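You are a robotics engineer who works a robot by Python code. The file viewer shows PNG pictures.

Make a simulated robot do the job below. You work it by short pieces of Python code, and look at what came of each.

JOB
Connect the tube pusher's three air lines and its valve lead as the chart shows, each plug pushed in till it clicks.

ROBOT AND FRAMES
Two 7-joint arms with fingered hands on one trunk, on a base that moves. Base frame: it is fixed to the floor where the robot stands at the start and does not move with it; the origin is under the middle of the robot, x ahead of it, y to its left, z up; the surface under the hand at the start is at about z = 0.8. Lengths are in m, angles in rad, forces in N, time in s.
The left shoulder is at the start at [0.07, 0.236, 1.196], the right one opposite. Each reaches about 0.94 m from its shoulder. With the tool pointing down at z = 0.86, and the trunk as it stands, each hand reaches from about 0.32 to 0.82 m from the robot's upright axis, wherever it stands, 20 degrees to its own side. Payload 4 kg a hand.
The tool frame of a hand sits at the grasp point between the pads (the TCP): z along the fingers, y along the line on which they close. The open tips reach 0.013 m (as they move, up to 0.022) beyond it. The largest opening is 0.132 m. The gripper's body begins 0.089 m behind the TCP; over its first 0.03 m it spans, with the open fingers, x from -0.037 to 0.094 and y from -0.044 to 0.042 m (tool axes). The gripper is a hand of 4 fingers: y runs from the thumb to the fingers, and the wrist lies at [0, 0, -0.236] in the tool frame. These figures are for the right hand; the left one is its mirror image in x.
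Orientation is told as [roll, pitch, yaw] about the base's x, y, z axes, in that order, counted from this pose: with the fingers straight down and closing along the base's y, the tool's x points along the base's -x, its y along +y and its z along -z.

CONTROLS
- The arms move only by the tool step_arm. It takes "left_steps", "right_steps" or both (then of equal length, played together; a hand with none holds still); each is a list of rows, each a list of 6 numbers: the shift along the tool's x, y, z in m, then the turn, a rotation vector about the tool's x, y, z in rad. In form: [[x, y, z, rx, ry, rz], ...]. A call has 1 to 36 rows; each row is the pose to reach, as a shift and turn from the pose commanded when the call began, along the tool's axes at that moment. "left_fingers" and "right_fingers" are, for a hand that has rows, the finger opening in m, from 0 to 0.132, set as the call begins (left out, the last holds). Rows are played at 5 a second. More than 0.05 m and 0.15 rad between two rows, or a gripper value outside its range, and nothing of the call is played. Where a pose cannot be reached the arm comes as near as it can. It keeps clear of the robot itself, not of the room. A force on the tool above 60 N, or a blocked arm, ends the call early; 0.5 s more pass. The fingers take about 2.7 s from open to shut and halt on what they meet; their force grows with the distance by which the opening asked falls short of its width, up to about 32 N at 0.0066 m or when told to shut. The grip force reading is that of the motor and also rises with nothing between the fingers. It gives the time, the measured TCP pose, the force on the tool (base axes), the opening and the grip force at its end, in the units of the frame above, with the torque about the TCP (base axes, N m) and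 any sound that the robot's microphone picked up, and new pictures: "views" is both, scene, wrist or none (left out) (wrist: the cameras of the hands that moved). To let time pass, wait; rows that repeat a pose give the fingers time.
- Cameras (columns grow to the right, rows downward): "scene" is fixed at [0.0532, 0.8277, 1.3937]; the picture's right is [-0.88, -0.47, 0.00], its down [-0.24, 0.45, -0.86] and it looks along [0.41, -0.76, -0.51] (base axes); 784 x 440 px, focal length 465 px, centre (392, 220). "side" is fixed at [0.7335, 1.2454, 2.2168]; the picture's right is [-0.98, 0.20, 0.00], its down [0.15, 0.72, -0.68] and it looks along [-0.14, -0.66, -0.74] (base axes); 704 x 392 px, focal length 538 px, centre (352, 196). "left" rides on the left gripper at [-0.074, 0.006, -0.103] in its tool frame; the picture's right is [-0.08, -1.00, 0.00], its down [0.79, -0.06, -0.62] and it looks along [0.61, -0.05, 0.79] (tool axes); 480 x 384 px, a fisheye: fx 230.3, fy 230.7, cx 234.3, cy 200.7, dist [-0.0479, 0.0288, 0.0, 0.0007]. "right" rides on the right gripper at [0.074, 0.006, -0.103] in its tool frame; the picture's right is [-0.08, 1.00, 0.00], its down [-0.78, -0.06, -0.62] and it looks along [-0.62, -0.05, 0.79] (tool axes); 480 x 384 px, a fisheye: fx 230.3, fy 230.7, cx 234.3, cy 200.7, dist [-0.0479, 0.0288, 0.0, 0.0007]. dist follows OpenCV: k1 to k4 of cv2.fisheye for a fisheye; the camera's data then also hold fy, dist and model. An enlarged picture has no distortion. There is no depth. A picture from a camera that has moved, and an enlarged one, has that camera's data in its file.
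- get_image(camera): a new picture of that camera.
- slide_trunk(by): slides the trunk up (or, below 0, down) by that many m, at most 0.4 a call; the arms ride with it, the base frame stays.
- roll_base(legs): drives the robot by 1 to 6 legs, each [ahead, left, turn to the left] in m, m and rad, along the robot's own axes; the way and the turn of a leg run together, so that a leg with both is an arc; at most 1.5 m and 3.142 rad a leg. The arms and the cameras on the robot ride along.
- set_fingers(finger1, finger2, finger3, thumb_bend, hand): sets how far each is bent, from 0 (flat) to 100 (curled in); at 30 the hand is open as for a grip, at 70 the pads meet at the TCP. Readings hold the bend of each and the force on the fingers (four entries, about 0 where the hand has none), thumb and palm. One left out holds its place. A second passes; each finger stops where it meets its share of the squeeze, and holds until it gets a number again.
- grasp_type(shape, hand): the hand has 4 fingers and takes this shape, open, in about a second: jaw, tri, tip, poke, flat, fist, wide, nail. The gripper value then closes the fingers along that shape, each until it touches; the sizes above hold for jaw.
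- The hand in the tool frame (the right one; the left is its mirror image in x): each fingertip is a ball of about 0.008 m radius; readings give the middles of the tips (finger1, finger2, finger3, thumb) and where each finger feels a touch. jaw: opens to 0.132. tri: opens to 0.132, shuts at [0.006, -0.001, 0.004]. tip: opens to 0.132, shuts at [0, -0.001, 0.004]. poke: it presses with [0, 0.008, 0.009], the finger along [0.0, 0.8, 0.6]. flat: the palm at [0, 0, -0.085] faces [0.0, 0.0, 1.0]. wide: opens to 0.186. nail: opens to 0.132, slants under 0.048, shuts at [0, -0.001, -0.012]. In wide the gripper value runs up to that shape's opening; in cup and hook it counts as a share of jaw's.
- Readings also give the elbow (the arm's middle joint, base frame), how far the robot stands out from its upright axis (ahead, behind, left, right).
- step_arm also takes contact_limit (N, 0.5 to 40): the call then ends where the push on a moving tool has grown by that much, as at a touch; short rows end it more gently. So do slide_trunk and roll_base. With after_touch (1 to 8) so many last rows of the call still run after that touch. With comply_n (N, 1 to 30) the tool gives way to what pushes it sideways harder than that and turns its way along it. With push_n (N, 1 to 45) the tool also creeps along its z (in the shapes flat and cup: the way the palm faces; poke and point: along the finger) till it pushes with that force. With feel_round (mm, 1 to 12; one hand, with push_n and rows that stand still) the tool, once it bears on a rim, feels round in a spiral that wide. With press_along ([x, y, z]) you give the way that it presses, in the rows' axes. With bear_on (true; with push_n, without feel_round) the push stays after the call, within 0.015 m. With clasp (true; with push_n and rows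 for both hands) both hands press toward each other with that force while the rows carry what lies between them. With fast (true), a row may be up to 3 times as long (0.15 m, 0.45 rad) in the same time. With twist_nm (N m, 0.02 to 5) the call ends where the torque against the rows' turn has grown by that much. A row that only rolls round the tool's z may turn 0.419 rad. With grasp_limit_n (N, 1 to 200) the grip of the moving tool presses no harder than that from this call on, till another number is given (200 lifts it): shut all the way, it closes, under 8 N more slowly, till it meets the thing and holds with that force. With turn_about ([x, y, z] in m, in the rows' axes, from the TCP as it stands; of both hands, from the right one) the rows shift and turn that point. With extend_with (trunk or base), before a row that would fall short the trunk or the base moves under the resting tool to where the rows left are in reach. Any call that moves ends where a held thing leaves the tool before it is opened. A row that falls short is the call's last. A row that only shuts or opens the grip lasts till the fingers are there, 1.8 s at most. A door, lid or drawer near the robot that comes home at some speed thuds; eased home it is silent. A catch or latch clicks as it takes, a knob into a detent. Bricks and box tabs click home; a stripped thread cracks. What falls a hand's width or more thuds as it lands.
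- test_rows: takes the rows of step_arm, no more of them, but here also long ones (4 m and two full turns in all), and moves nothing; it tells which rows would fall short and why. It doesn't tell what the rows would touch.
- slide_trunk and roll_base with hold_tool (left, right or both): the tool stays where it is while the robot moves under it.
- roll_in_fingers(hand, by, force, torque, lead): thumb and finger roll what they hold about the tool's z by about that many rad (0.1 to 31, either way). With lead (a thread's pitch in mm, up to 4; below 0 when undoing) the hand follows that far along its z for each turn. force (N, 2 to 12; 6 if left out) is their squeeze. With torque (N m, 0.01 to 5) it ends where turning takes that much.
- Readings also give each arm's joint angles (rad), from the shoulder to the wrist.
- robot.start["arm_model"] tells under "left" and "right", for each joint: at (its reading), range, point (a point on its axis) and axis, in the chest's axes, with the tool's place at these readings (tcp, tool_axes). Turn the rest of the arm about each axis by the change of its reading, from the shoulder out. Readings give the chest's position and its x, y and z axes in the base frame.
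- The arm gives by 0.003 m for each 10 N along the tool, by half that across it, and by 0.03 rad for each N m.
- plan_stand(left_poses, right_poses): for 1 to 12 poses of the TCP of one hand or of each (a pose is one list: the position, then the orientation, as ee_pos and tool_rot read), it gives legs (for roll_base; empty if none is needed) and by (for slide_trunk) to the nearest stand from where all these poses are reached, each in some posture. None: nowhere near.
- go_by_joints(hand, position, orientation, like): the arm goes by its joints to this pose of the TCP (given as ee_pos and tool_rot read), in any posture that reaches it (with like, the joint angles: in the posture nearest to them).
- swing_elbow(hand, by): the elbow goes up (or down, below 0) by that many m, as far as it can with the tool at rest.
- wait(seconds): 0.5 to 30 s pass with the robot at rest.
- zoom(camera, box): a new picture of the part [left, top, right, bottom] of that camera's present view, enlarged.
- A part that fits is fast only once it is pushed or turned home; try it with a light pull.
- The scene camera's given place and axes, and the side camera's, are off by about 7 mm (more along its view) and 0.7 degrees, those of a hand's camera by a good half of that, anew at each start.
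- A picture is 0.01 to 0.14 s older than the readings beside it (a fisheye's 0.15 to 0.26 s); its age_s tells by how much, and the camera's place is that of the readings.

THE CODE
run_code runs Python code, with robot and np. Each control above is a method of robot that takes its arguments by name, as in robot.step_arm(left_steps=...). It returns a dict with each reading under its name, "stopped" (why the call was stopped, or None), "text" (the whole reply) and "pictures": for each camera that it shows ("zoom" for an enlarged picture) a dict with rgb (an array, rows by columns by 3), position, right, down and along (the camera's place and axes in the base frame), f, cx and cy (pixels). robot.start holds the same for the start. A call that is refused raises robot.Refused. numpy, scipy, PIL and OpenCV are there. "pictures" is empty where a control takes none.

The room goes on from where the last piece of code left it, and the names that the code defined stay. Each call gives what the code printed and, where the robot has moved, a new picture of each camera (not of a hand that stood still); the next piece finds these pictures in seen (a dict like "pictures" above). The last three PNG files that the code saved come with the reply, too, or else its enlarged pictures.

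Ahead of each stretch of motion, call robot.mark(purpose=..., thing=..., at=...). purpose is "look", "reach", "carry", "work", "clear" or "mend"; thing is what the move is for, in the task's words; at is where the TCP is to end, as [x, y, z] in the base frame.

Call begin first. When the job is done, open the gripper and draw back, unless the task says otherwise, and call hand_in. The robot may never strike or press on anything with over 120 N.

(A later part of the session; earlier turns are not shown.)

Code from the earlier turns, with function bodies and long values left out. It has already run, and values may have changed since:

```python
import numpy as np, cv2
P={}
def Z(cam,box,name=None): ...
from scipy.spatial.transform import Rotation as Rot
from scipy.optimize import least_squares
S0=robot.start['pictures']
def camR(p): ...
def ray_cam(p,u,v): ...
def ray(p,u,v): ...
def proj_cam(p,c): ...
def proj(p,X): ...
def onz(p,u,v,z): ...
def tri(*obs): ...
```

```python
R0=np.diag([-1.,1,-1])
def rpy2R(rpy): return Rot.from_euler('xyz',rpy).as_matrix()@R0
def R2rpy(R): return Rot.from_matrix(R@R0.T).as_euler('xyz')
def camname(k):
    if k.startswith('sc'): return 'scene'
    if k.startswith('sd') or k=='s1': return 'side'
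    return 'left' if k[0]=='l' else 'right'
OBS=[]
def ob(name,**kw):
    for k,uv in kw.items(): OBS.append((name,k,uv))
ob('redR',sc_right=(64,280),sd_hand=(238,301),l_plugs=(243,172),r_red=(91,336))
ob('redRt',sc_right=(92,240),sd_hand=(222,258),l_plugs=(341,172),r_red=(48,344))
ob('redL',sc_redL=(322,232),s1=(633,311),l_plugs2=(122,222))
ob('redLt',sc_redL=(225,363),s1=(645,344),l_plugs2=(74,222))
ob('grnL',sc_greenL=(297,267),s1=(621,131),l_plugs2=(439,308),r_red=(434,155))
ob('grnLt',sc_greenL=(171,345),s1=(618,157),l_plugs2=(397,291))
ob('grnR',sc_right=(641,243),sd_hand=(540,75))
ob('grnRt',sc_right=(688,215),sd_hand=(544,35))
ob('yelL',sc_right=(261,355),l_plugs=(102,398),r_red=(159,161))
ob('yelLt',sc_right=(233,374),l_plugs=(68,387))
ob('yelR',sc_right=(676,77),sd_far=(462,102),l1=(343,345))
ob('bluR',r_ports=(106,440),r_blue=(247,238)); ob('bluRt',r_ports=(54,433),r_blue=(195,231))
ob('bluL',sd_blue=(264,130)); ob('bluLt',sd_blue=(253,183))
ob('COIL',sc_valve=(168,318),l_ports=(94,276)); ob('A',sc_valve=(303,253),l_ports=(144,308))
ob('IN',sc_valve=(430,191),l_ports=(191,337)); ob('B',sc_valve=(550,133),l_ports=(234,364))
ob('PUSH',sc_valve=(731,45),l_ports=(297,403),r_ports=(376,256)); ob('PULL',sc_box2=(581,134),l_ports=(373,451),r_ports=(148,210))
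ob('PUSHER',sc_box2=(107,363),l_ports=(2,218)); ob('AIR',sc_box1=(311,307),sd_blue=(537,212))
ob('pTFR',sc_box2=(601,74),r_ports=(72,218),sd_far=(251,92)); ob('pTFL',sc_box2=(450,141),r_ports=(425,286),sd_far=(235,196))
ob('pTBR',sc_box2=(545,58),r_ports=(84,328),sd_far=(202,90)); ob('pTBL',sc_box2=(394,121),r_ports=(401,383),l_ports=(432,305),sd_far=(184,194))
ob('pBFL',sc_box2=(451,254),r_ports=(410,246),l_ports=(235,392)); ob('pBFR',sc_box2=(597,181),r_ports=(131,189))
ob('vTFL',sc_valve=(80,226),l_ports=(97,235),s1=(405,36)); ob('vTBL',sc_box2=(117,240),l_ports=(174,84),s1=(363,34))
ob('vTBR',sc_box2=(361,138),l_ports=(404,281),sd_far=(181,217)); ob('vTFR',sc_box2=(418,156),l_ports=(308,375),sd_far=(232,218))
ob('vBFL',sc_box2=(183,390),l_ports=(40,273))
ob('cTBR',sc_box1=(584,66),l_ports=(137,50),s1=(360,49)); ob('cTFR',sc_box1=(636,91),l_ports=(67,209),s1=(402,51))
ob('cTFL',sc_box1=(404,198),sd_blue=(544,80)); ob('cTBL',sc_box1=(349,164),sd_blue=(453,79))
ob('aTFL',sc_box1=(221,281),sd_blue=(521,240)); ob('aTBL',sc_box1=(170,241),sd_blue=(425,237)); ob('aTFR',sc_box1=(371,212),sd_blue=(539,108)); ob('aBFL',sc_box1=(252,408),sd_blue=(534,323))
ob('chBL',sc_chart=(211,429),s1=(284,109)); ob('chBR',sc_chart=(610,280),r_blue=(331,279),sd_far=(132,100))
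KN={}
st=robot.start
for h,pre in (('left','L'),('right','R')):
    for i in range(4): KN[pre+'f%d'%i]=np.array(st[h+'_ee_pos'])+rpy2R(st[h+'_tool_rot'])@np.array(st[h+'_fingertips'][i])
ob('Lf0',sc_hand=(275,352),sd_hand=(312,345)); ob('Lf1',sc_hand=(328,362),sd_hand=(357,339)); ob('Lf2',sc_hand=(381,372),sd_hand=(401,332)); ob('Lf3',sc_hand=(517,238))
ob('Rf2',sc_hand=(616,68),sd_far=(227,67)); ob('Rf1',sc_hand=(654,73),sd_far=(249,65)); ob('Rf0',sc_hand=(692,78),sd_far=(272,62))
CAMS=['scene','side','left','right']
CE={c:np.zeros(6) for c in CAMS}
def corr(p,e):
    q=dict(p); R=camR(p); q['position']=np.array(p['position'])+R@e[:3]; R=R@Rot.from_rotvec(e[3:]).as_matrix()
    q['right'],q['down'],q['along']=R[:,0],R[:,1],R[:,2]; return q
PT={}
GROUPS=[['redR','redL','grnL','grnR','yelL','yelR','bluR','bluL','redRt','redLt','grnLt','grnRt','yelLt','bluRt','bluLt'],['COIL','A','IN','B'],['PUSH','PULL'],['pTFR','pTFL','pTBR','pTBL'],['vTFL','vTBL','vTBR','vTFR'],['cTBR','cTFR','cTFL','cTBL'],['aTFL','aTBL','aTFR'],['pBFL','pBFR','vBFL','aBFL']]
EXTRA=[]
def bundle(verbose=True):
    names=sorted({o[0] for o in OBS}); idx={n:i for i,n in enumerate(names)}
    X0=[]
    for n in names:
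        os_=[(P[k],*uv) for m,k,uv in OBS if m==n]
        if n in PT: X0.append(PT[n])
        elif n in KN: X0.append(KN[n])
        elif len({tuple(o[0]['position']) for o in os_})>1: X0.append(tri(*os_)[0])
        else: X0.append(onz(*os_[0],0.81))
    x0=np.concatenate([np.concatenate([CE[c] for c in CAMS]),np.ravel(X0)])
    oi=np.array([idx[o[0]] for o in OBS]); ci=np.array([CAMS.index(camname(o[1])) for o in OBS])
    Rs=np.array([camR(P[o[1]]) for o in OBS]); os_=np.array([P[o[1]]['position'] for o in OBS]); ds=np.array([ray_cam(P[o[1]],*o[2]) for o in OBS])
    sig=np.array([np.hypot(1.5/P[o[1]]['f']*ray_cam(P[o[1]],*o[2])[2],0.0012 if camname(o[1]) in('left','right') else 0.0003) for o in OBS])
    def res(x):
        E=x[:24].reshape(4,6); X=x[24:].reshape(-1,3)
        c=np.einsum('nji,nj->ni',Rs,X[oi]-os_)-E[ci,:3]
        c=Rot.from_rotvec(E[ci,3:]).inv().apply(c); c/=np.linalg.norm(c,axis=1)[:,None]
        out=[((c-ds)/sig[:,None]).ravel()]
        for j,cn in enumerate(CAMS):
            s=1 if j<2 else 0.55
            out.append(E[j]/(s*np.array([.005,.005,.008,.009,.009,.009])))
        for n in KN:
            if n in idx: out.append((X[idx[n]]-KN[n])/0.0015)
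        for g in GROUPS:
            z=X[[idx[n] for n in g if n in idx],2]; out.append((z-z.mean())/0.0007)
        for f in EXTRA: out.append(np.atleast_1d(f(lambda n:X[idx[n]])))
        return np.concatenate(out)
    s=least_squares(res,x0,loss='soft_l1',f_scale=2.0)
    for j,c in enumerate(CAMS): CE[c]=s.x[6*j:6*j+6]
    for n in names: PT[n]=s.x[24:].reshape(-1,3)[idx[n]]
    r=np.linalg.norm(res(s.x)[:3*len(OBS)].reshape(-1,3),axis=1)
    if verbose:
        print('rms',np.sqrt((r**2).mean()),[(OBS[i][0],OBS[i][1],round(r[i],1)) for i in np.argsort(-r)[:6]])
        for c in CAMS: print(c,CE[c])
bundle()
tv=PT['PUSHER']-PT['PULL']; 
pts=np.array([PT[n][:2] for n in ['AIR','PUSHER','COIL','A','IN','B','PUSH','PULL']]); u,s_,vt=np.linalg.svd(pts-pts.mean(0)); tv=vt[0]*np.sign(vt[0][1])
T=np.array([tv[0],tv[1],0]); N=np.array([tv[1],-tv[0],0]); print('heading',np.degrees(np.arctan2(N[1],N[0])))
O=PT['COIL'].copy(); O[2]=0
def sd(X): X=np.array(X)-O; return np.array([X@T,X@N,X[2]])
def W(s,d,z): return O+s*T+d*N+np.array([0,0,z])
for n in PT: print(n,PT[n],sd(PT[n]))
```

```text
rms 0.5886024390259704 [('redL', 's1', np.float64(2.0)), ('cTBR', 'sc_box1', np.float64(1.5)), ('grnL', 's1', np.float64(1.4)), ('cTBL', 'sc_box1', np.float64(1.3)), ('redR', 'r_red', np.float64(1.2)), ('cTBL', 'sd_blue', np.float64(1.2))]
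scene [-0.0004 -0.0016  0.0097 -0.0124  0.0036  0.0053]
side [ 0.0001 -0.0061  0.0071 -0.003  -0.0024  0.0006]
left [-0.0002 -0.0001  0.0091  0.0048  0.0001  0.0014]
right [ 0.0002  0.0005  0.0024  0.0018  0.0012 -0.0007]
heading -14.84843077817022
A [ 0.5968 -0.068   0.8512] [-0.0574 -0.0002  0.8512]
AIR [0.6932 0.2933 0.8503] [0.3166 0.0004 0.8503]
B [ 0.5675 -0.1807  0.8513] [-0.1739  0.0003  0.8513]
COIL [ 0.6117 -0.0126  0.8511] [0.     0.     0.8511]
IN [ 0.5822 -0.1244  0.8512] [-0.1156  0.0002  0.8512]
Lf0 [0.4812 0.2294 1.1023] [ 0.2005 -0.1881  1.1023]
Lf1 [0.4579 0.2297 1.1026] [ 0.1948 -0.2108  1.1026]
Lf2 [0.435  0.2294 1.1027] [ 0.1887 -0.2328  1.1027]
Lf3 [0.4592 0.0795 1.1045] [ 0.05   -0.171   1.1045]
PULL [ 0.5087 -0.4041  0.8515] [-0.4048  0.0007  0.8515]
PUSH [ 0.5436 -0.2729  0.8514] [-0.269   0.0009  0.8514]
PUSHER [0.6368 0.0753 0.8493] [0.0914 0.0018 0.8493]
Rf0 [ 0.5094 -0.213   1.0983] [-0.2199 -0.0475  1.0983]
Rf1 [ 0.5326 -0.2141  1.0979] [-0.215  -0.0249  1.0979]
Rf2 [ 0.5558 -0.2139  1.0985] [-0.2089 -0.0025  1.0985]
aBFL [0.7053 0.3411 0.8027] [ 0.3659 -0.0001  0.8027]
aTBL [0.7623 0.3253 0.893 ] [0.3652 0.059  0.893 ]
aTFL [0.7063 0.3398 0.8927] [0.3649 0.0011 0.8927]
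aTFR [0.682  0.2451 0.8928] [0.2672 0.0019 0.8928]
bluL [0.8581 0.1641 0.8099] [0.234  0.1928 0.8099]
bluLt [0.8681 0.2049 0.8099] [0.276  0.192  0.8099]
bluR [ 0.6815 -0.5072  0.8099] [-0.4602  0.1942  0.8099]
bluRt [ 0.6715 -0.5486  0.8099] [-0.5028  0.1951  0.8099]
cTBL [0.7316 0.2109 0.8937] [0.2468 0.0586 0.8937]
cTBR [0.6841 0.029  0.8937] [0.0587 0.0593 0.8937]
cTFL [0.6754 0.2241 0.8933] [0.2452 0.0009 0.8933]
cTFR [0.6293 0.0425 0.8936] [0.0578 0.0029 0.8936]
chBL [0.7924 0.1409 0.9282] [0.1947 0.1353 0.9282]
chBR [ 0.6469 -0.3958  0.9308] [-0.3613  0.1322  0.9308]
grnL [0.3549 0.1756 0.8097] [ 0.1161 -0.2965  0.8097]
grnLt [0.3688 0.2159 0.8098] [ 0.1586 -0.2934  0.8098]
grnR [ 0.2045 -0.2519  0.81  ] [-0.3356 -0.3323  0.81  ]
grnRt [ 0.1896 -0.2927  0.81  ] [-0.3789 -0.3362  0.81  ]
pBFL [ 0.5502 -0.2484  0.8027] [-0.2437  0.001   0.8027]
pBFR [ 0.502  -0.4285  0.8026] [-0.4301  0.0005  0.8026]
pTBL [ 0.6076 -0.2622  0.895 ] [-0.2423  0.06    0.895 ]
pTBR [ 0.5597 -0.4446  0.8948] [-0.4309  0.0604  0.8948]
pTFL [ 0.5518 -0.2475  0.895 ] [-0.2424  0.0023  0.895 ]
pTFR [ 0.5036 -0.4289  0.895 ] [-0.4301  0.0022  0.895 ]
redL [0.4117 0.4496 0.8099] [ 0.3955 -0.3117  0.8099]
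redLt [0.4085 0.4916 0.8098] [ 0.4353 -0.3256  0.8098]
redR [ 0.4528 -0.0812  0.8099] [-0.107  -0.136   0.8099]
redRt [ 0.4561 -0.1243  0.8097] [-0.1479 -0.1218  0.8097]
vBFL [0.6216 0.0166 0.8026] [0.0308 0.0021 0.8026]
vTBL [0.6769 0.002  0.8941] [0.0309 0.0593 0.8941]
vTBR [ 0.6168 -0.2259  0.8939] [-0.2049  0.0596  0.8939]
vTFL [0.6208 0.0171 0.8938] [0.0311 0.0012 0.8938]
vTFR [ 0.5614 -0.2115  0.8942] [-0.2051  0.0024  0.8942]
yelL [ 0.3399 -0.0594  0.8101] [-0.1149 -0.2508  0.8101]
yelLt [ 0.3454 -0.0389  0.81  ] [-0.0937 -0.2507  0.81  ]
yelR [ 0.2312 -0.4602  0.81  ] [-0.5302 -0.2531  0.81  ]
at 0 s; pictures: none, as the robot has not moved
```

```python
from scipy.spatial.transform import Slerp
AM=robot.start['arm_model']; ST=dict(robot.start)
def fk(h,q,st=None,full=False):
    st=st or ST; m=AM[h]; R=np.eye(3); p=np.zeros(3); pts=[]; axs=[]
    for i in range(7):
        a=np.array(m['axis'][i]); a=a/np.linalg.norm(a); c=np.array(m['point'][i])
        pts.append(R@c+p); axs.append(R@a)
        Ri=Rot.from_rotvec(a*(q[i]-m['at'][i])).as_matrix()
        p=p+R@(c-Ri@c); R=R@Ri
    C=np.array(st['chest axes']).T; cp=np.array(st['chest position'])
    X=cp+C@(R@np.array(m['tcp'])+p); Rt=C@R@np.array(m['tool_axes']).T
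    if full: return X,Rt,np.array([cp+C@x for x in pts]),np.array([C@a for a in axs])
    return X,Rt
print(fk('right',ST['right_joint angles']),fk('right',ST['right_joint angles'],full=True)[2])
ZV=np.array([0,0,1.])
def hv(deg): return np.array([np.cos(np.radians(deg)),np.sin(np.radians(deg)),0])
def gR(h,head,tilt,opt='F'):
    a=hv(head); t=np.radians(tilt); z=-ZV*np.cos(t)+a*np.sin(t); c=a*np.cos(t)+ZV*np.sin(t)
    if opt=='R': c=-c
    x=c if h=='right' else -c
    return np.stack([x,np.cross(z,x),z],1)
HN=np.degrees(np.arctan2(N[1],N[0]))
def meas(h): return np.array(ST[h+'_ee_pos']),rpy2R(ST[h+'_tool_rot'])
CMD={h:meas(h) for h in('left','right')}
def torows(h,poses,base=None):
    p0,Rb=base or CMD[h]
    return [list(map(float,np.r_[Rb.T@(p-p0),Rot.from_matrix(Rb.T@R).as_rotvec()])) for p,R in poses]
def test(h,poses):
    r=robot.test_rows(**{h+'_steps':torows(h,poses)}); print(h,r['text'][:900]); return r
TILT=30
up=np.array([0,0,.06])
def hd(n): v=PT[n+'t']-PT[n]; return np.degrees(np.arctan2(v[1],v[0]))
print({n:hd(n) for n in['redR','redL','grnL','grnR','yelL','bluR','bluL']})
test('right',[(np.array([.47,-.15,1.0]),gR('right',-130,15)),(PT['redR']+up,gR('right',hd('redR'),TILT)),(PT['redR'],gR('right',hd('redR'),TILT)),(PT['redR']+up,gR('right',hd('redR'),TILT)),(PT['PULL']-.08*N,gR('right',HN,TILT)),(PT['PULL']-.016*N,gR('right',HN,TILT))])
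g=np.array([.39,.17,.81])
test('left',[(g+up,gR('left',90,TILT)),(g,gR('left',90,TILT)),(g+up,gR('left',90,TILT)),(PT['A']-.08*N,gR('left',HN,TILT)),(PT['A']-.016*N,gR('left',HN,TILT))])
```

```text
(array([ 0.5302, -0.2866,  1.1049]), array([[-1.    , -0.0003,  0.0025],
       [-0.0003,  1.    ,  0.001 ],
       [-0.0025,  0.001 , -1.    ]])) [[ 0.0706 -0.162   1.1949]
 [ 0.0706 -0.2353  1.195 ]
 [ 0.1191 -0.2931  1.2668]
 [ 0.2584 -0.4106  1.4308]
 [ 0.4896 -0.2525  1.3994]
 [ 0.5296 -0.2869  1.3413]
 [ 0.5298 -0.2868  1.2863]]
{'redR': np.float64(-85.59206824599075), 'redL': np.float64(94.43602483544531), 'grnL': np.float64(71.00359985602397), 'grnR': np.float64(-110.01749894606975), 'yelL': np.float64(74.93083688407921), 'bluR': np.float64(-103.59236720049935), 'bluL': np.float64(76.23746959990913)}
right right hand would fall short: row 1, 2, 3, 4, 5 (row 1: joint 2, 5 at its end (1 is at the shoulder); short by 0.122 m and 0.611 rad; another posture of the arm reaches the last pose; with extend_with the robot looks for a place from which the rows are in reach)
right fingertips at the last pose, as now bent (base frame): [[0.495, -0.477, 0.86], [0.476, -0.472, 0.849], [0.456, -0.467, 0.837], [0.513, -0.328, 0.849]]
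left every row is in reach
left fingertips at the last pose, as now bent (base frame): [[0.622, 0.003, 0.859], [0.603, 0.008, 0.848], [0.583, 0.013, 0.836], [0.564, -0.137, 0.849]]
at 0 s; pictures: scene, side
```

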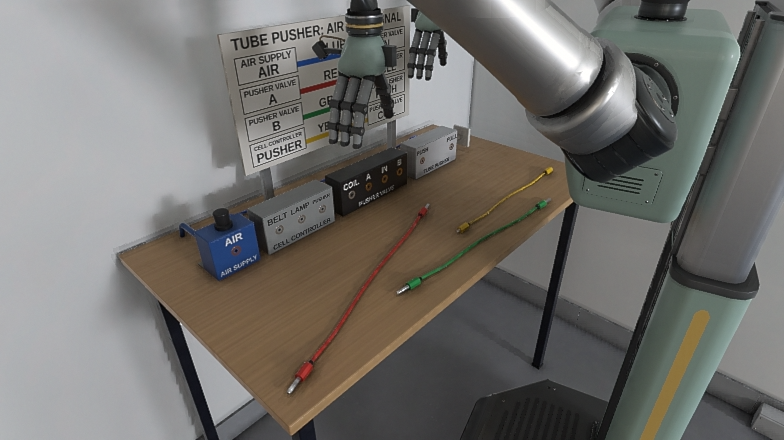

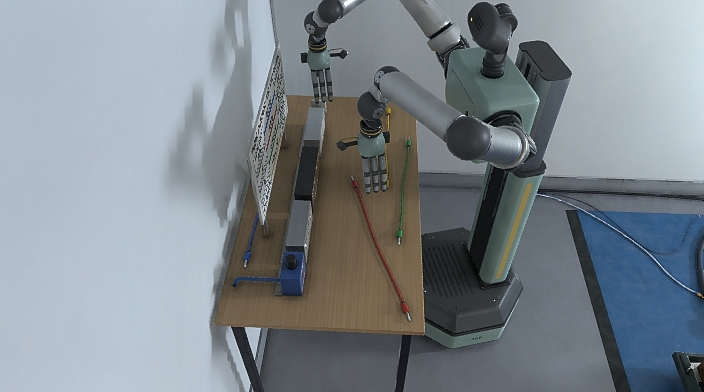

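```python
def ik(h,p,R,q0,st=None,it=60,center=0.0):
    rg=np.array(AM[h]['range']); q=np.array(q0,float); mid=rg.mean(1); hw=(rg[:,1]-rg[:,0])/2
    for i in range(it):
        X,Rt,pts,axs=fk(h,q,st,True)
        e=np.r_[p-X,0.3*Rot.from_matrix(R@Rt.T).as_rotvec()]
        if np.linalg.norm(e)<2e-4 and (center==0 or i>it-10): break
        J=np.vstack([np.cross(axs,X-pts).T,0.3*axs.T]); free=np.ones(7,bool)
        for k in range(3):
            Jf=J*free; Ji=Jf.T@np.linalg.inv(Jf@Jf.T+1e-4*np.eye(6)); dq=Ji@e
            if center and i<it-10: dq+=(np.diag(free*1.)-Ji@Jf)@(-center*((q-mid)/hw)**5)
            bad=((q+dq<rg[:,0])|(q+dq>rg[:,1]))&free&((q-rg[:,0]<1e-3)|(rg[:,1]-q<1e-3))
            if not bad.any(): break
            free&=~bad
        dq*=min(1,0.4/max(1e-9,np.abs(dq).max())); q=np.clip(q+dq,rg[:,0],rg[:,1])
    return q,np.linalg.norm(e),np.minimum(q-rg[:,0],rg[:,1]-q).min()
def stat(dz=0,base=(0,0,0)):
    s={}; Rz=Rot.from_euler('z',base[2]).as_matrix()
    s['chest position']=Rz@np.array(robot.start['chest position'])+np.array([base[0],base[1],dz]); s['chest axes']=(Rz@np.array(robot.start['chest axes']).T).T
    return s
rng=np.random.default_rng(0)
def sols(h,p,R,st=None,n=12):
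    rg=np.array(AM[h]['range']); out=[]
    for i in range(n):
        q0=ST[h+'_joint angles'] if i==0 else rng.uniform(rg[:,0],rg[:,1])
        q,e,m=ik(h,p,R,q0,st,it=50,center=0.3)
        if e<1e-3 and not any(np.abs(q-o[0]).max()<0.4 for o in out): out.append((q,m,i==0,fk(h,q,st,True)[2][3]))
    return out
import time; t0=time.time()
for dz in (0,0.2):
  for nm,p,R in [('redR',PT['redR'],gR('right',hd('redR'),30)),('PULL',PT['PULL']-.016*N,gR('right',HN,30)),('PULL R',PT['PULL']-.016*N,gR('right',HN,30,'R')),('redR R',PT['redR'],gR('right',hd('redR'),30,'R'))]:
    print(dz,nm)
    for q,m,f,el in sols('right',p,R,stat(dz)): print('   ',q.round(2),round(m,2),f,el.round(2))
print(time.time()-t0)
```

```text
0 redR
0 PULL
    [-0.7   2.1   0.18  2.23 -0.64 -0.48 -2.05] 0.28 True [ 0.21 -0.53  1.31]
    [ 0.03  0.05  0.32  2.24  0.33 -1.76  1.21] 0.24 False [ 0.11 -0.26  0.85]
    [ 0.91  1.39 -1.07  2.2  -1.19 -0.62 -2.24] 0.27 False [ 0.15 -0.57  1.15]
    [ 1.98 -0.33  2.28  2.22  0.85 -0.52 -1.47] 0.07 False [ 0.39 -0.15  1.31]
0 PULL R
    [-0.71  2.07  0.21  2.23 -0.67 -0.49  1.08] 0.29 True [ 0.21 -0.54  1.3 ]
    [ 1.99 -0.32  2.3   2.22  0.83 -0.52  1.66] 0.08 False [ 0.39 -0.15  1.31]
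    [ 1.34  1.41 -1.55  2.2  -1.12 -0.59  0.93] 0.31 False [ 0.16 -0.57  1.18]
0 redR R
0.2 redR
    [ 0.57 -0.   -1.45  1.06  1.27 -1.97  2.99] 0.02 False [ 0.26 -0.2   1.1 ]
    [ 1.16 -0.19 -2.12  0.96 -1.47 -0.28 -0.31] 0.0 False [ 0.37 -0.14  1.24]
0.2 PULL
    [ 1.4  -0.36  2.3   1.82  0.51 -0.8  -0.96] 0.04 False [ 0.39 -0.13  1.32]
    [-0.17  0.03  0.41  1.83 -0.37 -1.14  1.84] 0.43 False [ 0.04 -0.26  1.05]
0.2 PULL R
    [-0.22  0.39  0.18  1.82 -0.58 -1.04 -0.72] 0.69 False [ 0.03 -0.37  1.08]
    [ 0.7   1.21 -1.44  1.83 -0.41 -0.72  0.42] 0.68 False [ 0.17 -0.55  1.28]
    [-0.07  0.95 -0.38  1.82 -0.56 -0.84 -0.02] 0.69 False [ 0.08 -0.51  1.18]
    [ 1.45 -0.3   2.39  1.83  0.49 -0.77  2.1 ] 0.1 False [ 0.4  -0.15  1.33]
0.2 redR R
    [ 1.16 -0.19 -2.12  0.96 -1.47 -0.28  2.83] 0.0 False [ 0.37 -0.14  1.24]
    [ 0.45  0.08 -1.19  1.27  0.56 -1.88  0.39] 0.13 False [ 0.23 -0.23  1.09]
    [ 0.39  0.08 -1.    1.31  0.04 -1.86  0.76] 0.15 False [ 0.22 -0.24  1.08]
3.4177160263061523
at 0 s; pictures: none, as the robot has not moved
```

```python
def upd(r,show=True,hands=('left','right')):
    for k,v in r.items():
        if k not in('pictures','text'): ST[k]=v
    if show:
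        print('t',r.get('time'),'stopped:',r['stopped'])
        for h in hands:
            print(h,'pos',r[h+'_ee_pos'],'sd',sd(r[h+'_ee_pos']),'rot',r[h+'_tool_rot'],'F',r[h+'_wrist_force'],'M',r[h+'_moment'],'open',r[h+'_opening'],'grip',r[h+'_finger_force'])
            print('   q',r[h+'_joint angles'],'ff',r[h+'_finger forces'])
    return r
robot.mark(purpose='reach',thing='red air line plug',at=[float(x) for x in PT['redR']])
r=upd(robot.grasp_type(shape='tip',hand='left')); print(r['text'])
Z('scene',[290,40,420,170],'sc_tip')
Z('side',[335,125,415,215],'sd_tip')
```

```text
t 0.9 stopped: None
left pos [0.4586, 0.1551, 1.108] sd [ 0.1229 -0.191   1.108 ] rot [-0.001, 0.0, 0.0] F [-0.2, 0.0, -0.2] M [-0.02, 0.0, 0.01] open 0.1316 grip 0.0
   q [2.382, 0.569, -1.904, 1.939, -1.463, 0.67, -1.85] ff [0.0, 0.0, 0.0, 0.0, 0.0, 0.0]
right pos [0.5329, -0.2868, 1.1033] sd [-0.2852 -0.0059  1.1033] rot [0.0, 0.0, 0.001] F [-0.1, -0.8, 0.5] M [-0.02, -0.01, -0.01] open 0.1316 grip 0.1
   q [-0.595, 2.555, 0.735, 1.688, -1.312, 0.737, 0.857] ff [0.0, 0.1, 0.1, 0.1, 0.1, 0.1]
time: 0.9
left_ee_pos: [0.4586, 0.1551, 1.108]
left_tool_rot: [-0.001, 0.0, 0.0]
left_wrist_force: [-0.2, 0.0, -0.2]
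left_moment: [-0.02, 0.0, 0.01]
left_opening: 0.1316
left_finger_force: 0.0
left_shape: tip
left_bend: [6.0, 30.0, 6.0, 25.0]
left_finger forces: [0.0, 0.0, 0.0, 0.0, 0.0, 0.0]
left_fingertips: [[-0.0226, 0.0981, -0.0095], [0.0, 0.0744, 0.0051], [0.0232, 0.0982, -0.0091], [0.0002, -0.0755, 0.0022]]
left_joint angles: [2.382, 0.569, -1.904, 1.939, -1.463, 0.67, -1.85]
left_elbow: [0.2909, 0.3973, 1.414]
right_ee_pos: [0.5329, -0.2868, 1.1033]
right_tool_rot: [0.0, 0.0, 0.001]
right_wrist_force: [-0.1, -0.8, 0.5]
right_moment: [-0.02, -0.01, -0.01]
right_opening: 0.1316
right_finger_force: 0.1
right_shape: jaw
right_bend: [30.0, 30.0, 30.0, 30.0]
right_finger forces: [0.0, 0.1, 0.1, 0.1, 0.1, 0.1]
right_fingertips: [[0.023, 0.0746, 0.0052], [0.0008, 0.0733, 0.0054], [-0.0231, 0.0736, 0.004], [0.001, -0.0747, 0.0037]]
right_joint angles: [-0.595, 2.555, 0.735, 1.688, -1.312, 0.737, 0.857]
right_elbow: [0.2586, -0.4089, 1.43]
trunk travel left (down, up): [-0.675, 0.265]
robot x, y, heading: [-0.0013, -0.0012, 0.005]
stands out: [0.588, 0.288, 0.471, 0.495]
chest position: [0.0046, -0.0002, 1.1947]
chest axes: [[1.0, 0.0, -0.0034], [0.0, 1.0, 0.0003], [0.0034, -0.0003, 1.0]]
sc_tip 3.38 times; it has an f, cx and cy of its own {'position': array([0.0532, 0.8277, 1.3937]), 'right': array([-0.8805, -0.4741,  0.    ]), 'down': array([-0.2432,  0.4517, -0.8584]), 'along': array([ 0.407 , -0.7558, -0.513 ]), 'f': 1572.9, 'cx': 517.2, 'cy': 609.2, 'age_s': 0.084}
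sd_tip 4.36 times; it has an f, cx and cy of its own {'position': array([0.7335, 1.2454, 2.2168]), 'right': array([-0.9792,  0.2028,  0.    ]), 'down': array([ 0.1492,  0.7201, -0.6776]), 'along': array([-0.1374, -0.6636, -0.7354]), 'f': 2345.5, 'cx': 251.8, 'cy': 309.2, 'age_s': 0.082}
at 1 s; pictures: scene, side, 030_zoom.png, 031_zoom.png
```

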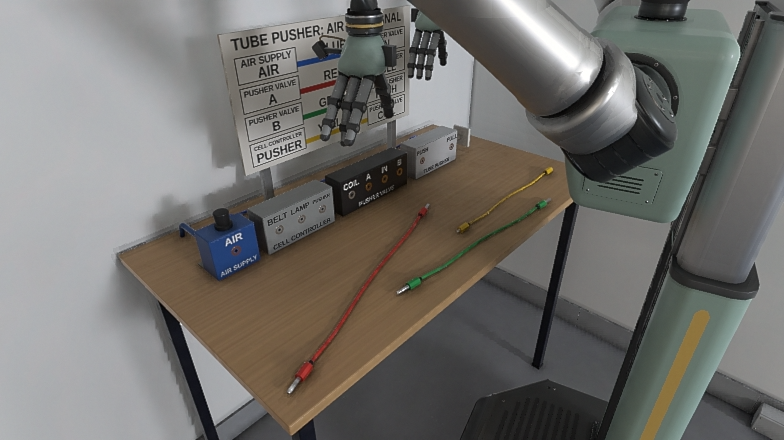

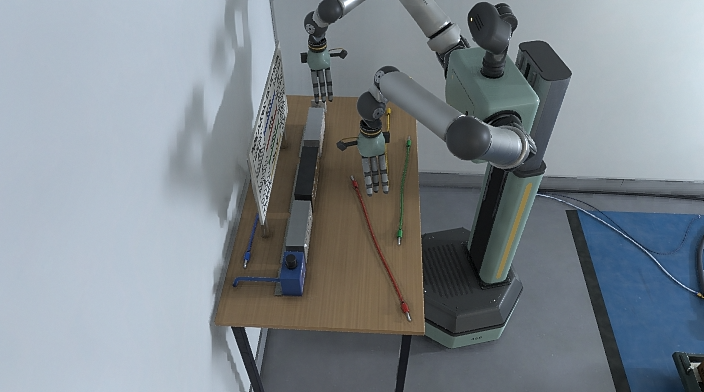

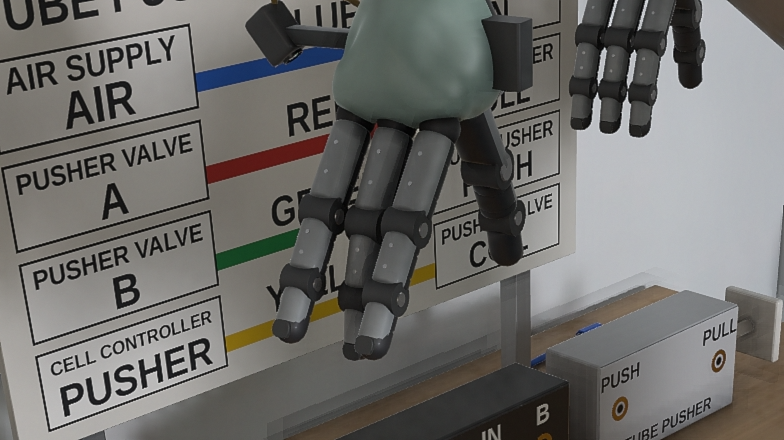

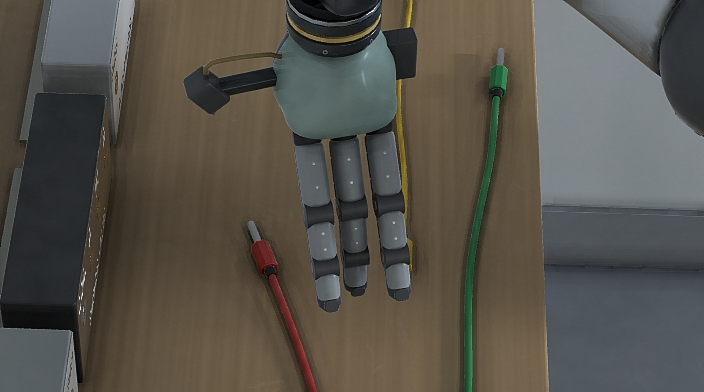

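```python
def carry_path(h,g,head,port,tilt=30,opt='F',n=6):
    out=[(g,gR(h,head,tilt,opt))]; e=port-.08*N; s=g+np.array([0,0,.05])
    for u in np.linspace(0,1,n): out.append((s+(e-s)*u,gR(h,head+(HN-head)*u,tilt,opt)))
    out.append((port-.016*N,gR(h,HN,tilt,opt))); return out
def follow(h,path,q,st,center=0.3):
    mm=9; qs=[]
    for p,R in path:
        q2,e,m=ik(h,p,R,q,st,it=22,center=center)
        if e>2e-3: return None
        q=q2; mm=min(mm,m); qs.append(q)
    return mm,qs
JOBS=[('redR',PT['redR'],-86,'PULL'),('redL',W(.1,-.25,.81),95,'A'),('yelL',PT['yelL'],75,'PUSHER'),('yelR',W(-.2,-.25,.81),-125,'COIL'),('grnR',PT['grnR'],-110,'PUSH'),('grnL',W(.05,-.27,.81),90,'B')]
t0=time.time()
for nm,g,head,port in JOBS:
  for h in('left','right'):
    for opt in 'FR':
      line=[]
      for dz in(0,.12,.24):
        st=stat(dz); path=carry_path(h,g,head,PT[port],30,opt); best=None
        for q,m,f,el in sols(h,*path[0],st,n=6):
            o=follow(h,path,q,st)
            if o and (best is None or o[0]>best[0]): best=(o[0],o[1][0],o[1][-1])
        line.append('-' if best is None else '%.2f %s'%(best[0],np.array2string(best[1],precision=1,separator=',',max_line_width=200).replace(' ','')))
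      print(nm,h,opt,' | '.join(line))
print(time.time()-t0)
```

```text
redR left F - | - | -
redR left R - | - | -
redR right F - | - | 0.09 [0.4,-0.,-0.8,1.1,-0.8,-1.7,-1.7]
redR right R - | - | 0.10 [0.4,-0.,-1.2,1.1,0.7,-1.7,0.2]
redL left F 0.17 [1.9,-0.,-2.3,1.9,-1.3,0.2,0.3] | 0.10 [1.5,-0.,-2.3,1.6,-1.4,-0.,0.2] | 0.05 [1.1,-0.,-2.1,1.2,-1.4,-0.3,-0.1]
redL left R - | - | 0.04 [0.3,0.2,-1.,1.4,0.3,-1.8,0.7]
redL right F 0.00 [1.8,0.,-2.3,1.9,-0.3,-0.,-3.] | - | 0.39 [0.4,0.1,-0.9,1.2,-0.9,-0.7,1.7]
redL right R - | - | 0.43 [0.4,0.1,-0.9,1.2,-0.9,-0.7,-1.4]
yelL left F - | - | -
yelL left R - | - | -
yelL right F - | 0.09 [-0.3,-0.3,-0.2,2.1,1.1,-1.7,-0.8] | 0.08 [0.3,0.7,-1.2,1.8,-0.6,-0.5,2.1]
yelL right R - | - | 0.23 [0.4,0.8,-1.4,1.8,-0.5,-0.5,-1.]
yelR left F - | 0.02 [-0.1,-0.4,-0.6,1.6,0.8,-1.9,-0.7] | 0.34 [0.6,0.1,-1.3,1.1,-1.1,-0.3,1.7]
yelR left R 0.30 [1.4,0.2,-1.7,1.8,-1.,0.,-0.6] | 0.34 [1.1,0.2,-1.7,1.6,-1.,-0.1,-0.9] | 0.44 [0.8,0.1,-1.6,1.2,-1.,-0.2,-1.3]
yelR right F 0.16 [1.8,0.1,-2.2,2.,-1.2,0.4,0.8] | - | 0.02 [1.1,0.,-2.2,1.3,-1.4,-0.1,0.4]
yelR right R - | - | -
grnR left F 0.00 [-0.2,-0.3,-1.1,1.9,0.5,-1.8,0.2] | 0.00 [0.5,-0.1,-1.3,1.6,-1.2,-0.8,2.3] | -
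grnR left R - | 0.05 [0.8,-0.1,-1.6,1.6,-1.,-0.6,-0.6] | -
grnR right F - | 0.09 [1.4,0.2,-2.4,2.2,-1.3,-0.3,0.8] | 0.06 [-0.2,0.6,-0.8,1.9,0.1,-1.8,-2.]
grnR right R - | - | 0.06 [-0.3,0.5,-0.7,1.9,-0.3,-1.8,1.3]
grnL left F 0.03 [1.9,-0.2,-2.2,2.,-1.3,0.3,0.4] | 0.04 [1.5,-0.2,-2.3,1.7,-1.4,-0.,0.3] | 0.00 [1.1,-0.1,-2.2,1.2,-1.4,-0.3,-0.]
grnL left R - | - | 0.02 [0.3,0.2,-1.2,1.4,0.3,-1.9,0.7]
grnL right F 0.00 [1.8,0.2,-2.2,2.1,-0.5,-0.2,-3.] | 0.10 [0.6,0.3,-1.1,1.8,-1.1,-0.6,2.4] | 0.42 [0.3,0.2,-1.,1.4,-0.9,-0.7,1.8]
grnL right R 0.17 [1.3,0.4,-1.6,2.,-1.,-0.3,-0.1] | 0.16 [0.9,0.4,-1.5,1.8,-0.9,-0.5,-0.5] | -
29.04729437828064
at 1 s; pictures: none, as the robot has not moved
```

```python
import os; print(os.cpu_count())
def skew(a): return np.array([[0,-a[2],a[1]],[a[2],0,-a[0]],[-a[1],a[0],0]])
def bfk(h,Q):
    m=AM[h]; n=len(Q); R=np.tile(np.eye(3),(n,1,1)); p=np.zeros((n,3)); pts=np.zeros((n,7,3)); axs=np.zeros((n,7,3))
    for i in range(7):
        a=np.array(m['axis'][i]); a=a/np.linalg.norm(a); c=np.array(m['point'][i]); K=skew(a)
        pts[:,i]=R@c+p; axs[:,i]=R@a; t=(Q[:,i]-m['at'][i])[:,None,None]
        R=R@(np.eye(3)+np.sin(t)*K+(1-np.cos(t))*(K@K)); p=pts[:,i]-R@c
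    return R@np.array(m['tcp'])+p,R@np.array(m['tool_axes']).T,pts,axs
def bik(h,Pp,Rr,Q,it=25,center=0.25):
    rg=np.array(AM[h]['range']); mid=rg.mean(1); hw=(rg[:,1]-rg[:,0])/2; Q=Q.copy()
    for i in range(it):
        X,Rt,pts,axs=bfk(h,Q); D=Rr@Rt.transpose(0,2,1)
        v=0.5*np.stack([D[:,2,1]-D[:,1,2],D[:,0,2]-D[:,2,0],D[:,1,0]-D[:,0,1]],1); s=np.linalg.norm(v,axis=1); ang=np.arctan2(s,(np.trace(D,axis1=1,axis2=2)-1)/2)
        e=np.concatenate([Pp-X,0.3*v*(ang/np.maximum(s,1e-9))[:,None]],1)
        if i==it-1: break
        J=np.concatenate([np.cross(axs,X[:,None]-pts),0.3*axs],2).transpose(0,2,1)
        u=(Q-mid)/hw; w=np.clip(1-np.abs(u)**8,0.02,1); Jw=J*w[:,None,:]
        Ji=Jw.transpose(0,2,1)@np.linalg.inv(Jw@J.transpose(0,2,1)+1e-5*np.eye(6))
        g=-center*u**5*(i<it-5)
        dq=(Ji@(e-(J@g[:,:,None])[:,:,0])[:,:,None])[:,:,0]+g
        dq*=np.minimum(1,0.4/np.maximum(1e-9,np.abs(dq).max(1)))[:,None]; Q=np.clip(Q+dq,rg[:,0],rg[:,1])
    return Q,np.linalg.norm(e,axis=1),np.minimum(Q-rg[:,0],rg[:,1]-Q).min(1),pts
def scan(h,path,stands,seeds):
    # stands: (x,y,heading,dz)
    S=np.repeat(np.array(stands),len(seeds),0); Q=np.tile(np.array(seeds,float),(len(stands),1))
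    C=Rot.from_euler('z',S[:,2:3]).as_matrix(); cp=np.stack([S[:,0]+.0046,S[:,1],1.1947+S[:,3]],1); M=np.full(len(S),9.); Qs=[]
    for k,(p,R) in enumerate(path):
        Qn,e,m,pts=bik(h,np.einsum('nji,nj->ni',C,p-cp),C.transpose(0,2,1)@R,Q,it=35 if k==0 else 12)
        m=np.where(e>2e-3,-1,m)
        if k: m=np.where(np.abs(Qn-Q).max(1)>0.9,-1,m)
        el=pts[:,3]; side=1 if h=='left' else -1
        m=np.where((el[:,0]<0.2)&(el[:,1]*side<0.27),-1,m)
        M=np.minimum(M,m); Q=Qn; Qs.append(Q)
    M=M.reshape(len(stands),-1); j=M.argmax(1); Qs=np.array(Qs).reshape(len(path),len(stands),len(seeds),7)
    return M.max(1),Qs[:,np.arange(len(stands)),j]
seedsR=[[.4,.4,-1,1.3,-.6,-.9,j] for j in(-2,0,2)]+[[1.2,.6,-1.8,1.7,-1,-.2,j] for j in(-2,0,2)]+[[0,.5,-.3,1.5,0,-1.2,j] for j in(-2,0,2)]
sb=np.arange(-.45,.36,.1); 
def stands_for(db,dz): return [(*W(s,db,0)[:2],np.radians(HN),dz) for s in sb]
t0=time.time(); print('s_base',sb)
for db,dz in[(-.62,.25),(-.72,.1),(-.72,.22),(-.8,.12)]:
  print('== d',db,'dz',dz)
  for opt in 'FR':
    for nm,g,head,port in JOBS:
        M,Qs=scan('right',carry_path('right',g,head,PT[port],30,opt,n=7),stands_for(db,dz),seedsR)
        print(opt,nm,M.round(2))
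print(time.time()-t0)
```

```text
2
s_base [-0.45 -0.35 -0.25 -0.15 -0.05  0.05  0.15  0.25  0.35]
== d -0.62 dz 0.25
F redR [-1.   -1.   -1.    0.08  0.24  0.19  0.17  0.19 -1.  ]
F redL [-1.   -1.   -1.   -1.   -1.   -1.    0.48  0.51  0.48]
F yelL [-1.   -1.   -1.   -1.   -1.   -1.   -1.    0.55  0.5 ]
F yelR [-1.   -1.   -1.   -1.    0.09  0.12  0.14  0.24  0.26]
F grnR [-1.   -1.    0.08  0.1   0.16  0.3   0.21  0.17  0.45]
F grnL [-1.   -1.   -1.   -1.   -1.    0.49  0.54  0.5   0.51]
R redR [-1.   -1.   -1.    0.09  0.25  0.28  0.36  0.15 -1.  ]
R redL [-1.   -1.   -1.    0.15  0.48  0.58  0.59  0.6   0.58]
R yelL [-1.   -1.   -1.   -1.    0.16  0.47  0.71  0.76  0.68]
R yelR [-1.   -1.   -1.   -1.   -1.    0.07  0.16  0.28  0.42]
R grnR [-1.   -1.   -1.    0.05  0.17  0.33  0.49  0.63  0.53]
R grnL [-1.   -1.    0.02  0.39  0.62  0.64  0.65  0.66  0.64]
== d -0.72 dz 0.1
F redR [-1.   -1.   -1.    0.08  0.07  0.12  0.14  0.15 -1.  ]
F redL [-1.   -1.   -1.    0.15  0.2  -1.    0.17  0.16  0.28]
F yelL [-1.   -1.   -1.   -1.    0.06 -1.   -1.   -1.    0.15]
F yelR [-1.   -1.   -1.   -1.    0.11  0.12  0.1   0.09  0.1 ]
F grnR [-1.   -1.    0.13  0.14  0.11  0.08  0.07  0.16  0.33]
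F grnL [-1.   -1.    0.06  0.21 -1.    0.14  0.15  0.27  0.29]
R redR [-1.   -1.   -1.    0.1   0.06  0.1   0.12  0.2  -1.  ]
R redL [-1.   -1.   -1.    0.17  0.32  0.37  0.45  0.42  0.36]
R yelL [-1.   -1.   -1.   -1.    0.09  0.34  0.34  0.41  0.32]
R yelR [-1.   -1.   -1.   -1.   -1.   -1.    0.    0.08  0.09]
R grnR [-1.   -1.   -1.   -1.   -1.    0.    0.08  0.22  0.36]
R grnL [-1.   -1.    0.06  0.32  0.39  0.48  0.46  0.42  0.36]
== d -0.72 dz 0.22
F redR [-1.   -1.   -1.   -1.    0.22  0.27  0.25 -1.   -1.  ]
F redL [-1.   -1.   -1.   -1.    0.27 -1.    0.42  0.43  0.41]
F yelL [-1.   -1.   -1.   -1.   -1.    0.17  0.35  0.48  0.43]
F yelR [-1.   -1.   -1.   -1.    0.09  0.12  0.13  0.2   0.33]
F grnR [-1.   -1.    0.09  0.12  0.12  0.19  0.29  0.27 -1.  ]
F grnL [-1.   -1.   -1.    0.25 -1.    0.42  0.45  0.46  0.32]
R redR [-1.   -1.   -1.   -1.    0.26  0.39  0.22 -1.   -1.  ]
R redL [-1.   -1.   -1.   -1.    0.33  0.53  0.52  0.51  0.48]
R yelL [-1.   -1.   -1.   -1.   -1.    0.28  0.57  0.59  0.51]
R yelR [-1.   -1.   -1.   -1.    0.02  0.05  0.13  0.23  0.4 ]
R grnR [-1.   -1.   -1.    0.01  0.1   0.23  0.37  0.49 -1.  ]
R grnL [-1.   -1.   -1.    0.26  0.56  0.57  0.56  0.54  0.33]
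== d -0.8 dz 0.12
F redR [-1.   -1.   -1.   -1.    0.16  0.25 -1.   -1.   -1.  ]
F redL [-1.   -1.   -1.   -1.    0.22  0.34  0.36  0.35  0.33]
F yelL [-1.   -1.   -1.   -1.   -1.    0.08  0.3   0.35  0.32]
F yelR [-1.   -1.   -1.   -1.   -1.    0.09  0.09  0.1   0.17]
F grnR [-1.   -1.    0.1   0.12  0.12  0.11  0.11  0.09 -1.  ]
F grnL [-1.   -1.   -1.    0.2   0.33  0.35  0.37  0.36 -1.  ]
R redR [-1.   -1.   -1.   -1.    0.19  0.27 -1.   -1.   -1.  ]
R redL [-1.   -1.   -1.   -1.    0.27  0.45  0.44  0.41  0.36]
R yelL [-1.   -1.   -1.   -1.   -1.   -1.    0.44  0.4   0.36]
R yelR [-1.   -1.   -1.   -1.   -1.    0.03  0.07  0.09  0.2 ]
R grnR [-1.   -1.   -1.   -1.    0.    0.09  0.13  0.09 -1.  ]
R grnL [-1.   -1.   -1.    0.22  0.48  0.48  0.45  0.42 -1.  ]
8.765972375869751
at 1 s; pictures: none, as the robot has not moved
```

```python
def C(p,cam): return corr(p,CE[cam])
p=Z('side',[370,210,560,392],'sd_base')
p2=Z('scene',[440,290,680,440],'sc_base')
sc=C(S0['scene'],'scene'); si=C(S0['side'],'side')
print('right front foot',sd(onz(sc,538,367,0)))
print('table corners',[sd(onz(C(P['s1'],'side'),*uv,0.801)) for uv in[(170,352),(680,374)]],sd(onz(C(P['r_blue'],'right'),61,254,0.801)),sd(onz(C(P['l1'],'left'),326,381,0.801)),sd(onz(sc,290,421,0.801)))
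for z in (0.7,0.6): print('left front leg',sd(onz(si,405,345,z)))
print('wall',sd(onz(C(P['s1'],'side'),292,385,0.05)))
```

```text
sd_base 2.15 times; it has an f, cx and cy of its own {'position': array([0.7335, 1.2454, 2.2168]), 'right': array([-0.9792,  0.2028,  0.    ]), 'down': array([ 0.1492,  0.7201, -0.6776]), 'along': array([-0.1374, -0.6636, -0.7354]), 'f': 1159.9, 'cx': 108.6, 'cy': -30.2, 'age_s': 0.082}
sc_base 2.93 times; it has an f, cx and cy of its own {'position': array([0.0532, 0.8277, 1.3937]), 'right': array([-0.8805, -0.4741,  0.    ]), 'down': array([-0.2432,  0.4517, -0.8584]), 'along': array([ 0.407 , -0.7558, -0.513 ]), 'f': 1363.2, 'cx': -100.8, 'cy': -205.3, 'age_s': 0.084}
right front foot [-0.59   -0.3327  0.    ]
table corners [array([0.4723, 0.2417, 0.801 ]), array([ 0.4678, -0.3659,  0.801 ])] [-0.6294  0.2479  0.801 ] [-0.6305 -0.3617  0.801 ] [ 0.4592 -0.3602  0.801 ]
left front leg [ 0.4575 -0.3187  0.7   ]
left front leg [ 0.406  -0.3262  0.6   ]
wall [0.1191 0.2445 0.05  ]
at 1 s; pictures: 033_zoom.png, 034_zoom.png
```

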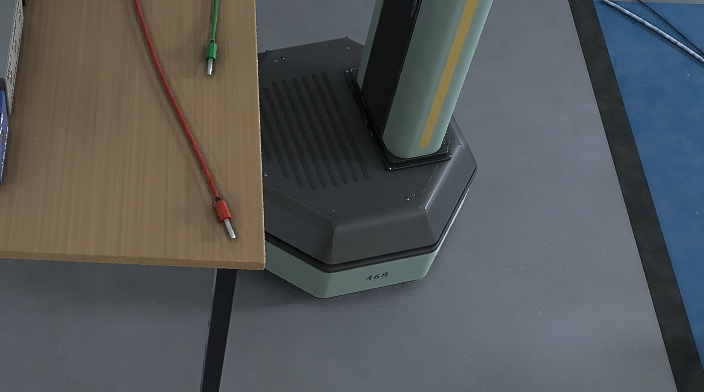

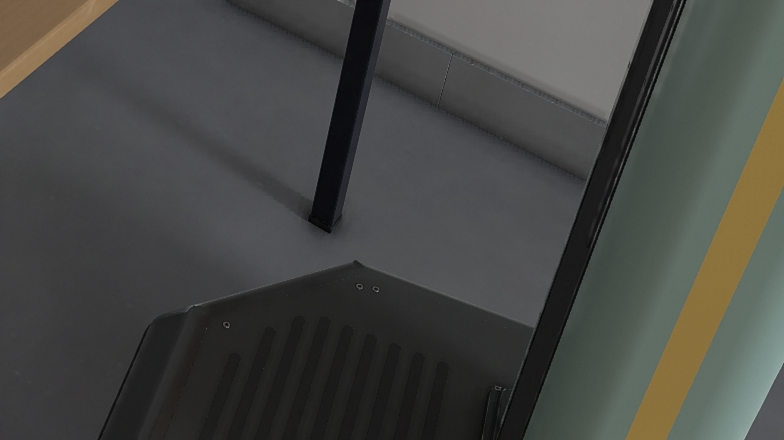

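```python
b=C(P['sd_base'],'side'); b2=C(P['sc_base'],'scene')
print([onz(b,*uv,z).round(3) for uv,z in[((320,297),.03),((425,277),.03),((268,268),.03),((477,168),.14),((329,268),.14),((333,221),.22),((348,39),.22)]])
print([onz(b2,*uv,z).round(3) for uv,z in[((357,262),.22),((190,308),.22),((150,322),.15),((100,438),.15)]])
print('right wall',sd(onz(b2,440,106,0)),sd(onz(b2,585,181,0)))
for sbv,db in[(.15,-.62),(.2,-.62),(.2,-.66),(.25,-.66)]:
  for hdg in (0,HN):
    stn=[(*W(sbv,db,0)[:2],np.radians(hdg),.25)]
    o=[]
    for nm,g,head,port in JOBS+[('bluL',W(.3,-.25,.81),75,'AIR'),('bluR',W(-.2,-.25,.81),-105,'IN')]:
        M,Qs=scan('right',carry_path('right',g,head,PT[port],28,'R',n=7),stn,seedsR); o.append('%s %.2f'%(nm,M[0]))
        if (sbv,db,hdg)==(.2,-.62,HN): print('     ',nm,Qs[0,0].round(2),Qs[-1,0].round(2))
    print(sbv,db,round(hdg),o)
```

```text
[array([0.094, 0.244, 0.03 ]), array([-0.131,  0.246,  0.03 ]), array([0.178, 0.161, 0.03 ]), array([-0.29 ,  0.083,  0.14 ]), array([0.089, 0.239, 0.14 ]), array([0.073, 0.183, 0.22 ]), array([-0.109, -0.244,  0.22 ])]
[array([ 0.088, -0.255,  0.22 ]), array([ 0.225, -0.118,  0.22 ]), array([ 0.267, -0.137,  0.15 ]), array([0.267, 0.014, 0.15 ])]
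right wall [-0.8942 -0.3463  0.    ] [-0.891  -0.5479  0.    ]
0.15 -0.62 0 ['redR 0.37', 'redL 0.63', 'yelL 0.61', 'yelR 0.22', 'grnR 0.51', 'grnL 0.61', 'bluL 0.42', 'bluR 0.36']
0.15 -0.62 -15 ['redR 0.37', 'redL 0.58', 'yelL 0.70', 'yelR 0.18', 'grnR 0.51', 'grnL 0.63', 'bluL 0.03', 'bluR 0.31']
0.2 -0.62 0 ['redR 0.44', 'redL 0.64', 'yelL 0.62', 'yelR 0.28', 'grnR 0.66', 'grnL 0.63', 'bluL 0.56', 'bluR 0.44']
      redR [ 0.14  0.27 -0.65  1.35  0.92 -1.36 -0.61] [ 0.5   0.56  0.4   0.55 -0.67 -0.68 -1.57]
      redL [ 0.82  0.68 -1.65  1.5  -0.78 -0.05 -1.28] [ 0.55  0.7  -1.02  1.4  -0.55 -0.73 -0.06]
      yelL [ 0.71  1.09 -1.59  1.48 -0.61  0.18 -1.31] [ 0.58  0.41 -1.07  1.33 -0.49 -0.95 -0.07]
      yelR [-0.09  0.42 -0.23  1.55 -0.21 -1.64  0.8 ] [ 0.61  0.61 -1.12  1.4  -0.55 -0.81  0.02]
      grnR [-0.4   0.7  -0.01  1.64 -0.63 -1.26  0.95] [ 0.44  0.87 -0.72  1.13 -0.62 -0.37 -0.37]
      grnL [ 0.76  0.83 -1.62  1.6  -0.72 -0.06 -1.29] [ 0.56  0.86 -1.02  1.32 -0.55 -0.49 -0.11]
      bluL [ 0.74  0.29 -1.63  1.42 -0.65 -0.39 -0.84] [ 0.68 -0.16 -1.18  0.81 -0.22 -1.02 -0.2 ]
      bluR [-0.15  0.53 -0.45  1.64  0.33 -1.51  0.19] [ 0.23  0.54 -0.38  1.37 -0.57 -0.82 -0.59]
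0.2 -0.62 -15 ['redR 0.43', 'redL 0.58', 'yelL 0.75', 'yelR 0.24', 'grnR 0.61', 'grnL 0.64', 'bluL 0.24', 'bluR 0.38']
0.2 -0.66 0 ['redR 0.45', 'redL 0.72', 'yelL 0.72', 'yelR 0.27', 'grnR 0.60', 'grnL 0.71', 'bluL 0.52', 'bluR 0.42']
0.2 -0.66 -15 ['redR 0.19', 'redL 0.56', 'yelL 0.71', 'yelR 0.24', 'grnR 0.57', 'grnL 0.61', 'bluL 0.12', 'bluR 0.37']
0.25 -0.66 0 ['redR -1.00', 'redL 0.73', 'yelL 0.74', 'yelR 0.33', 'grnR 0.73', 'grnL 0.74', 'bluL 0.66', 'bluR 0.50']
0.25 -0.66 -15 ['redR -1.00', 'redL 0.56', 'yelL 0.69', 'yelR 0.29', 'grnR 0.60', 'grnL 0.61', 'bluL 0.31', 'bluR 0.44']
at 1 s; pictures: none, as the robot has not moved
```

```python
def ony(p,u,v,y):
    o,d=ray(p,u,v); return o+d*(y-o[1])/d[1]
corn=[ony(sc,*uv,y) for uv,y in[((572,200),.13),((668,222),.13),((567,150),.13),((598,15),.13)]]
print(corn)
for bx,by,dz in[(.04,.355,.25),(.02,.355,.26)]:
    print([proj(sc,c+np.array([bx,by,dz])).round() for c in corn],proj(sc,np.array([.07+bx,.236+by,1.196+dz])).round())
print({n:proj(sc,PT[n]).round() for n in['AIR','PUSHER','A','PUSH','PULL','redR','yelL','grnR']})
```

```text
[array([0.1079, 0.13  , 1.037 ]), array([-0.0258,  0.13  ,  1.0353]), array([0.1304, 0.13  , 1.1162]), array([0.1271, 0.13  , 1.3018])]
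[array([498.,  99.]), array([707., 131.]), array([479., -24.]), array([ 525., -484.])] [ 566. -252.]
[array([527.,  89.]), array([752., 121.]), array([510., -40.]), array([ 575., -540.])] [ 635. -305.]
{'AIR': array([236., 250.]), 'PUSHER': array([323., 209.]), 'A': array([369., 187.]), 'PUSH': array([422., 161.]), 'PULL': array([452., 147.]), 'redR': array([423., 212.]), 'yelL': array([463., 228.]), 'grnR': array([541., 205.])}
at 1 s; pictures: none, as the robot has not moved
```

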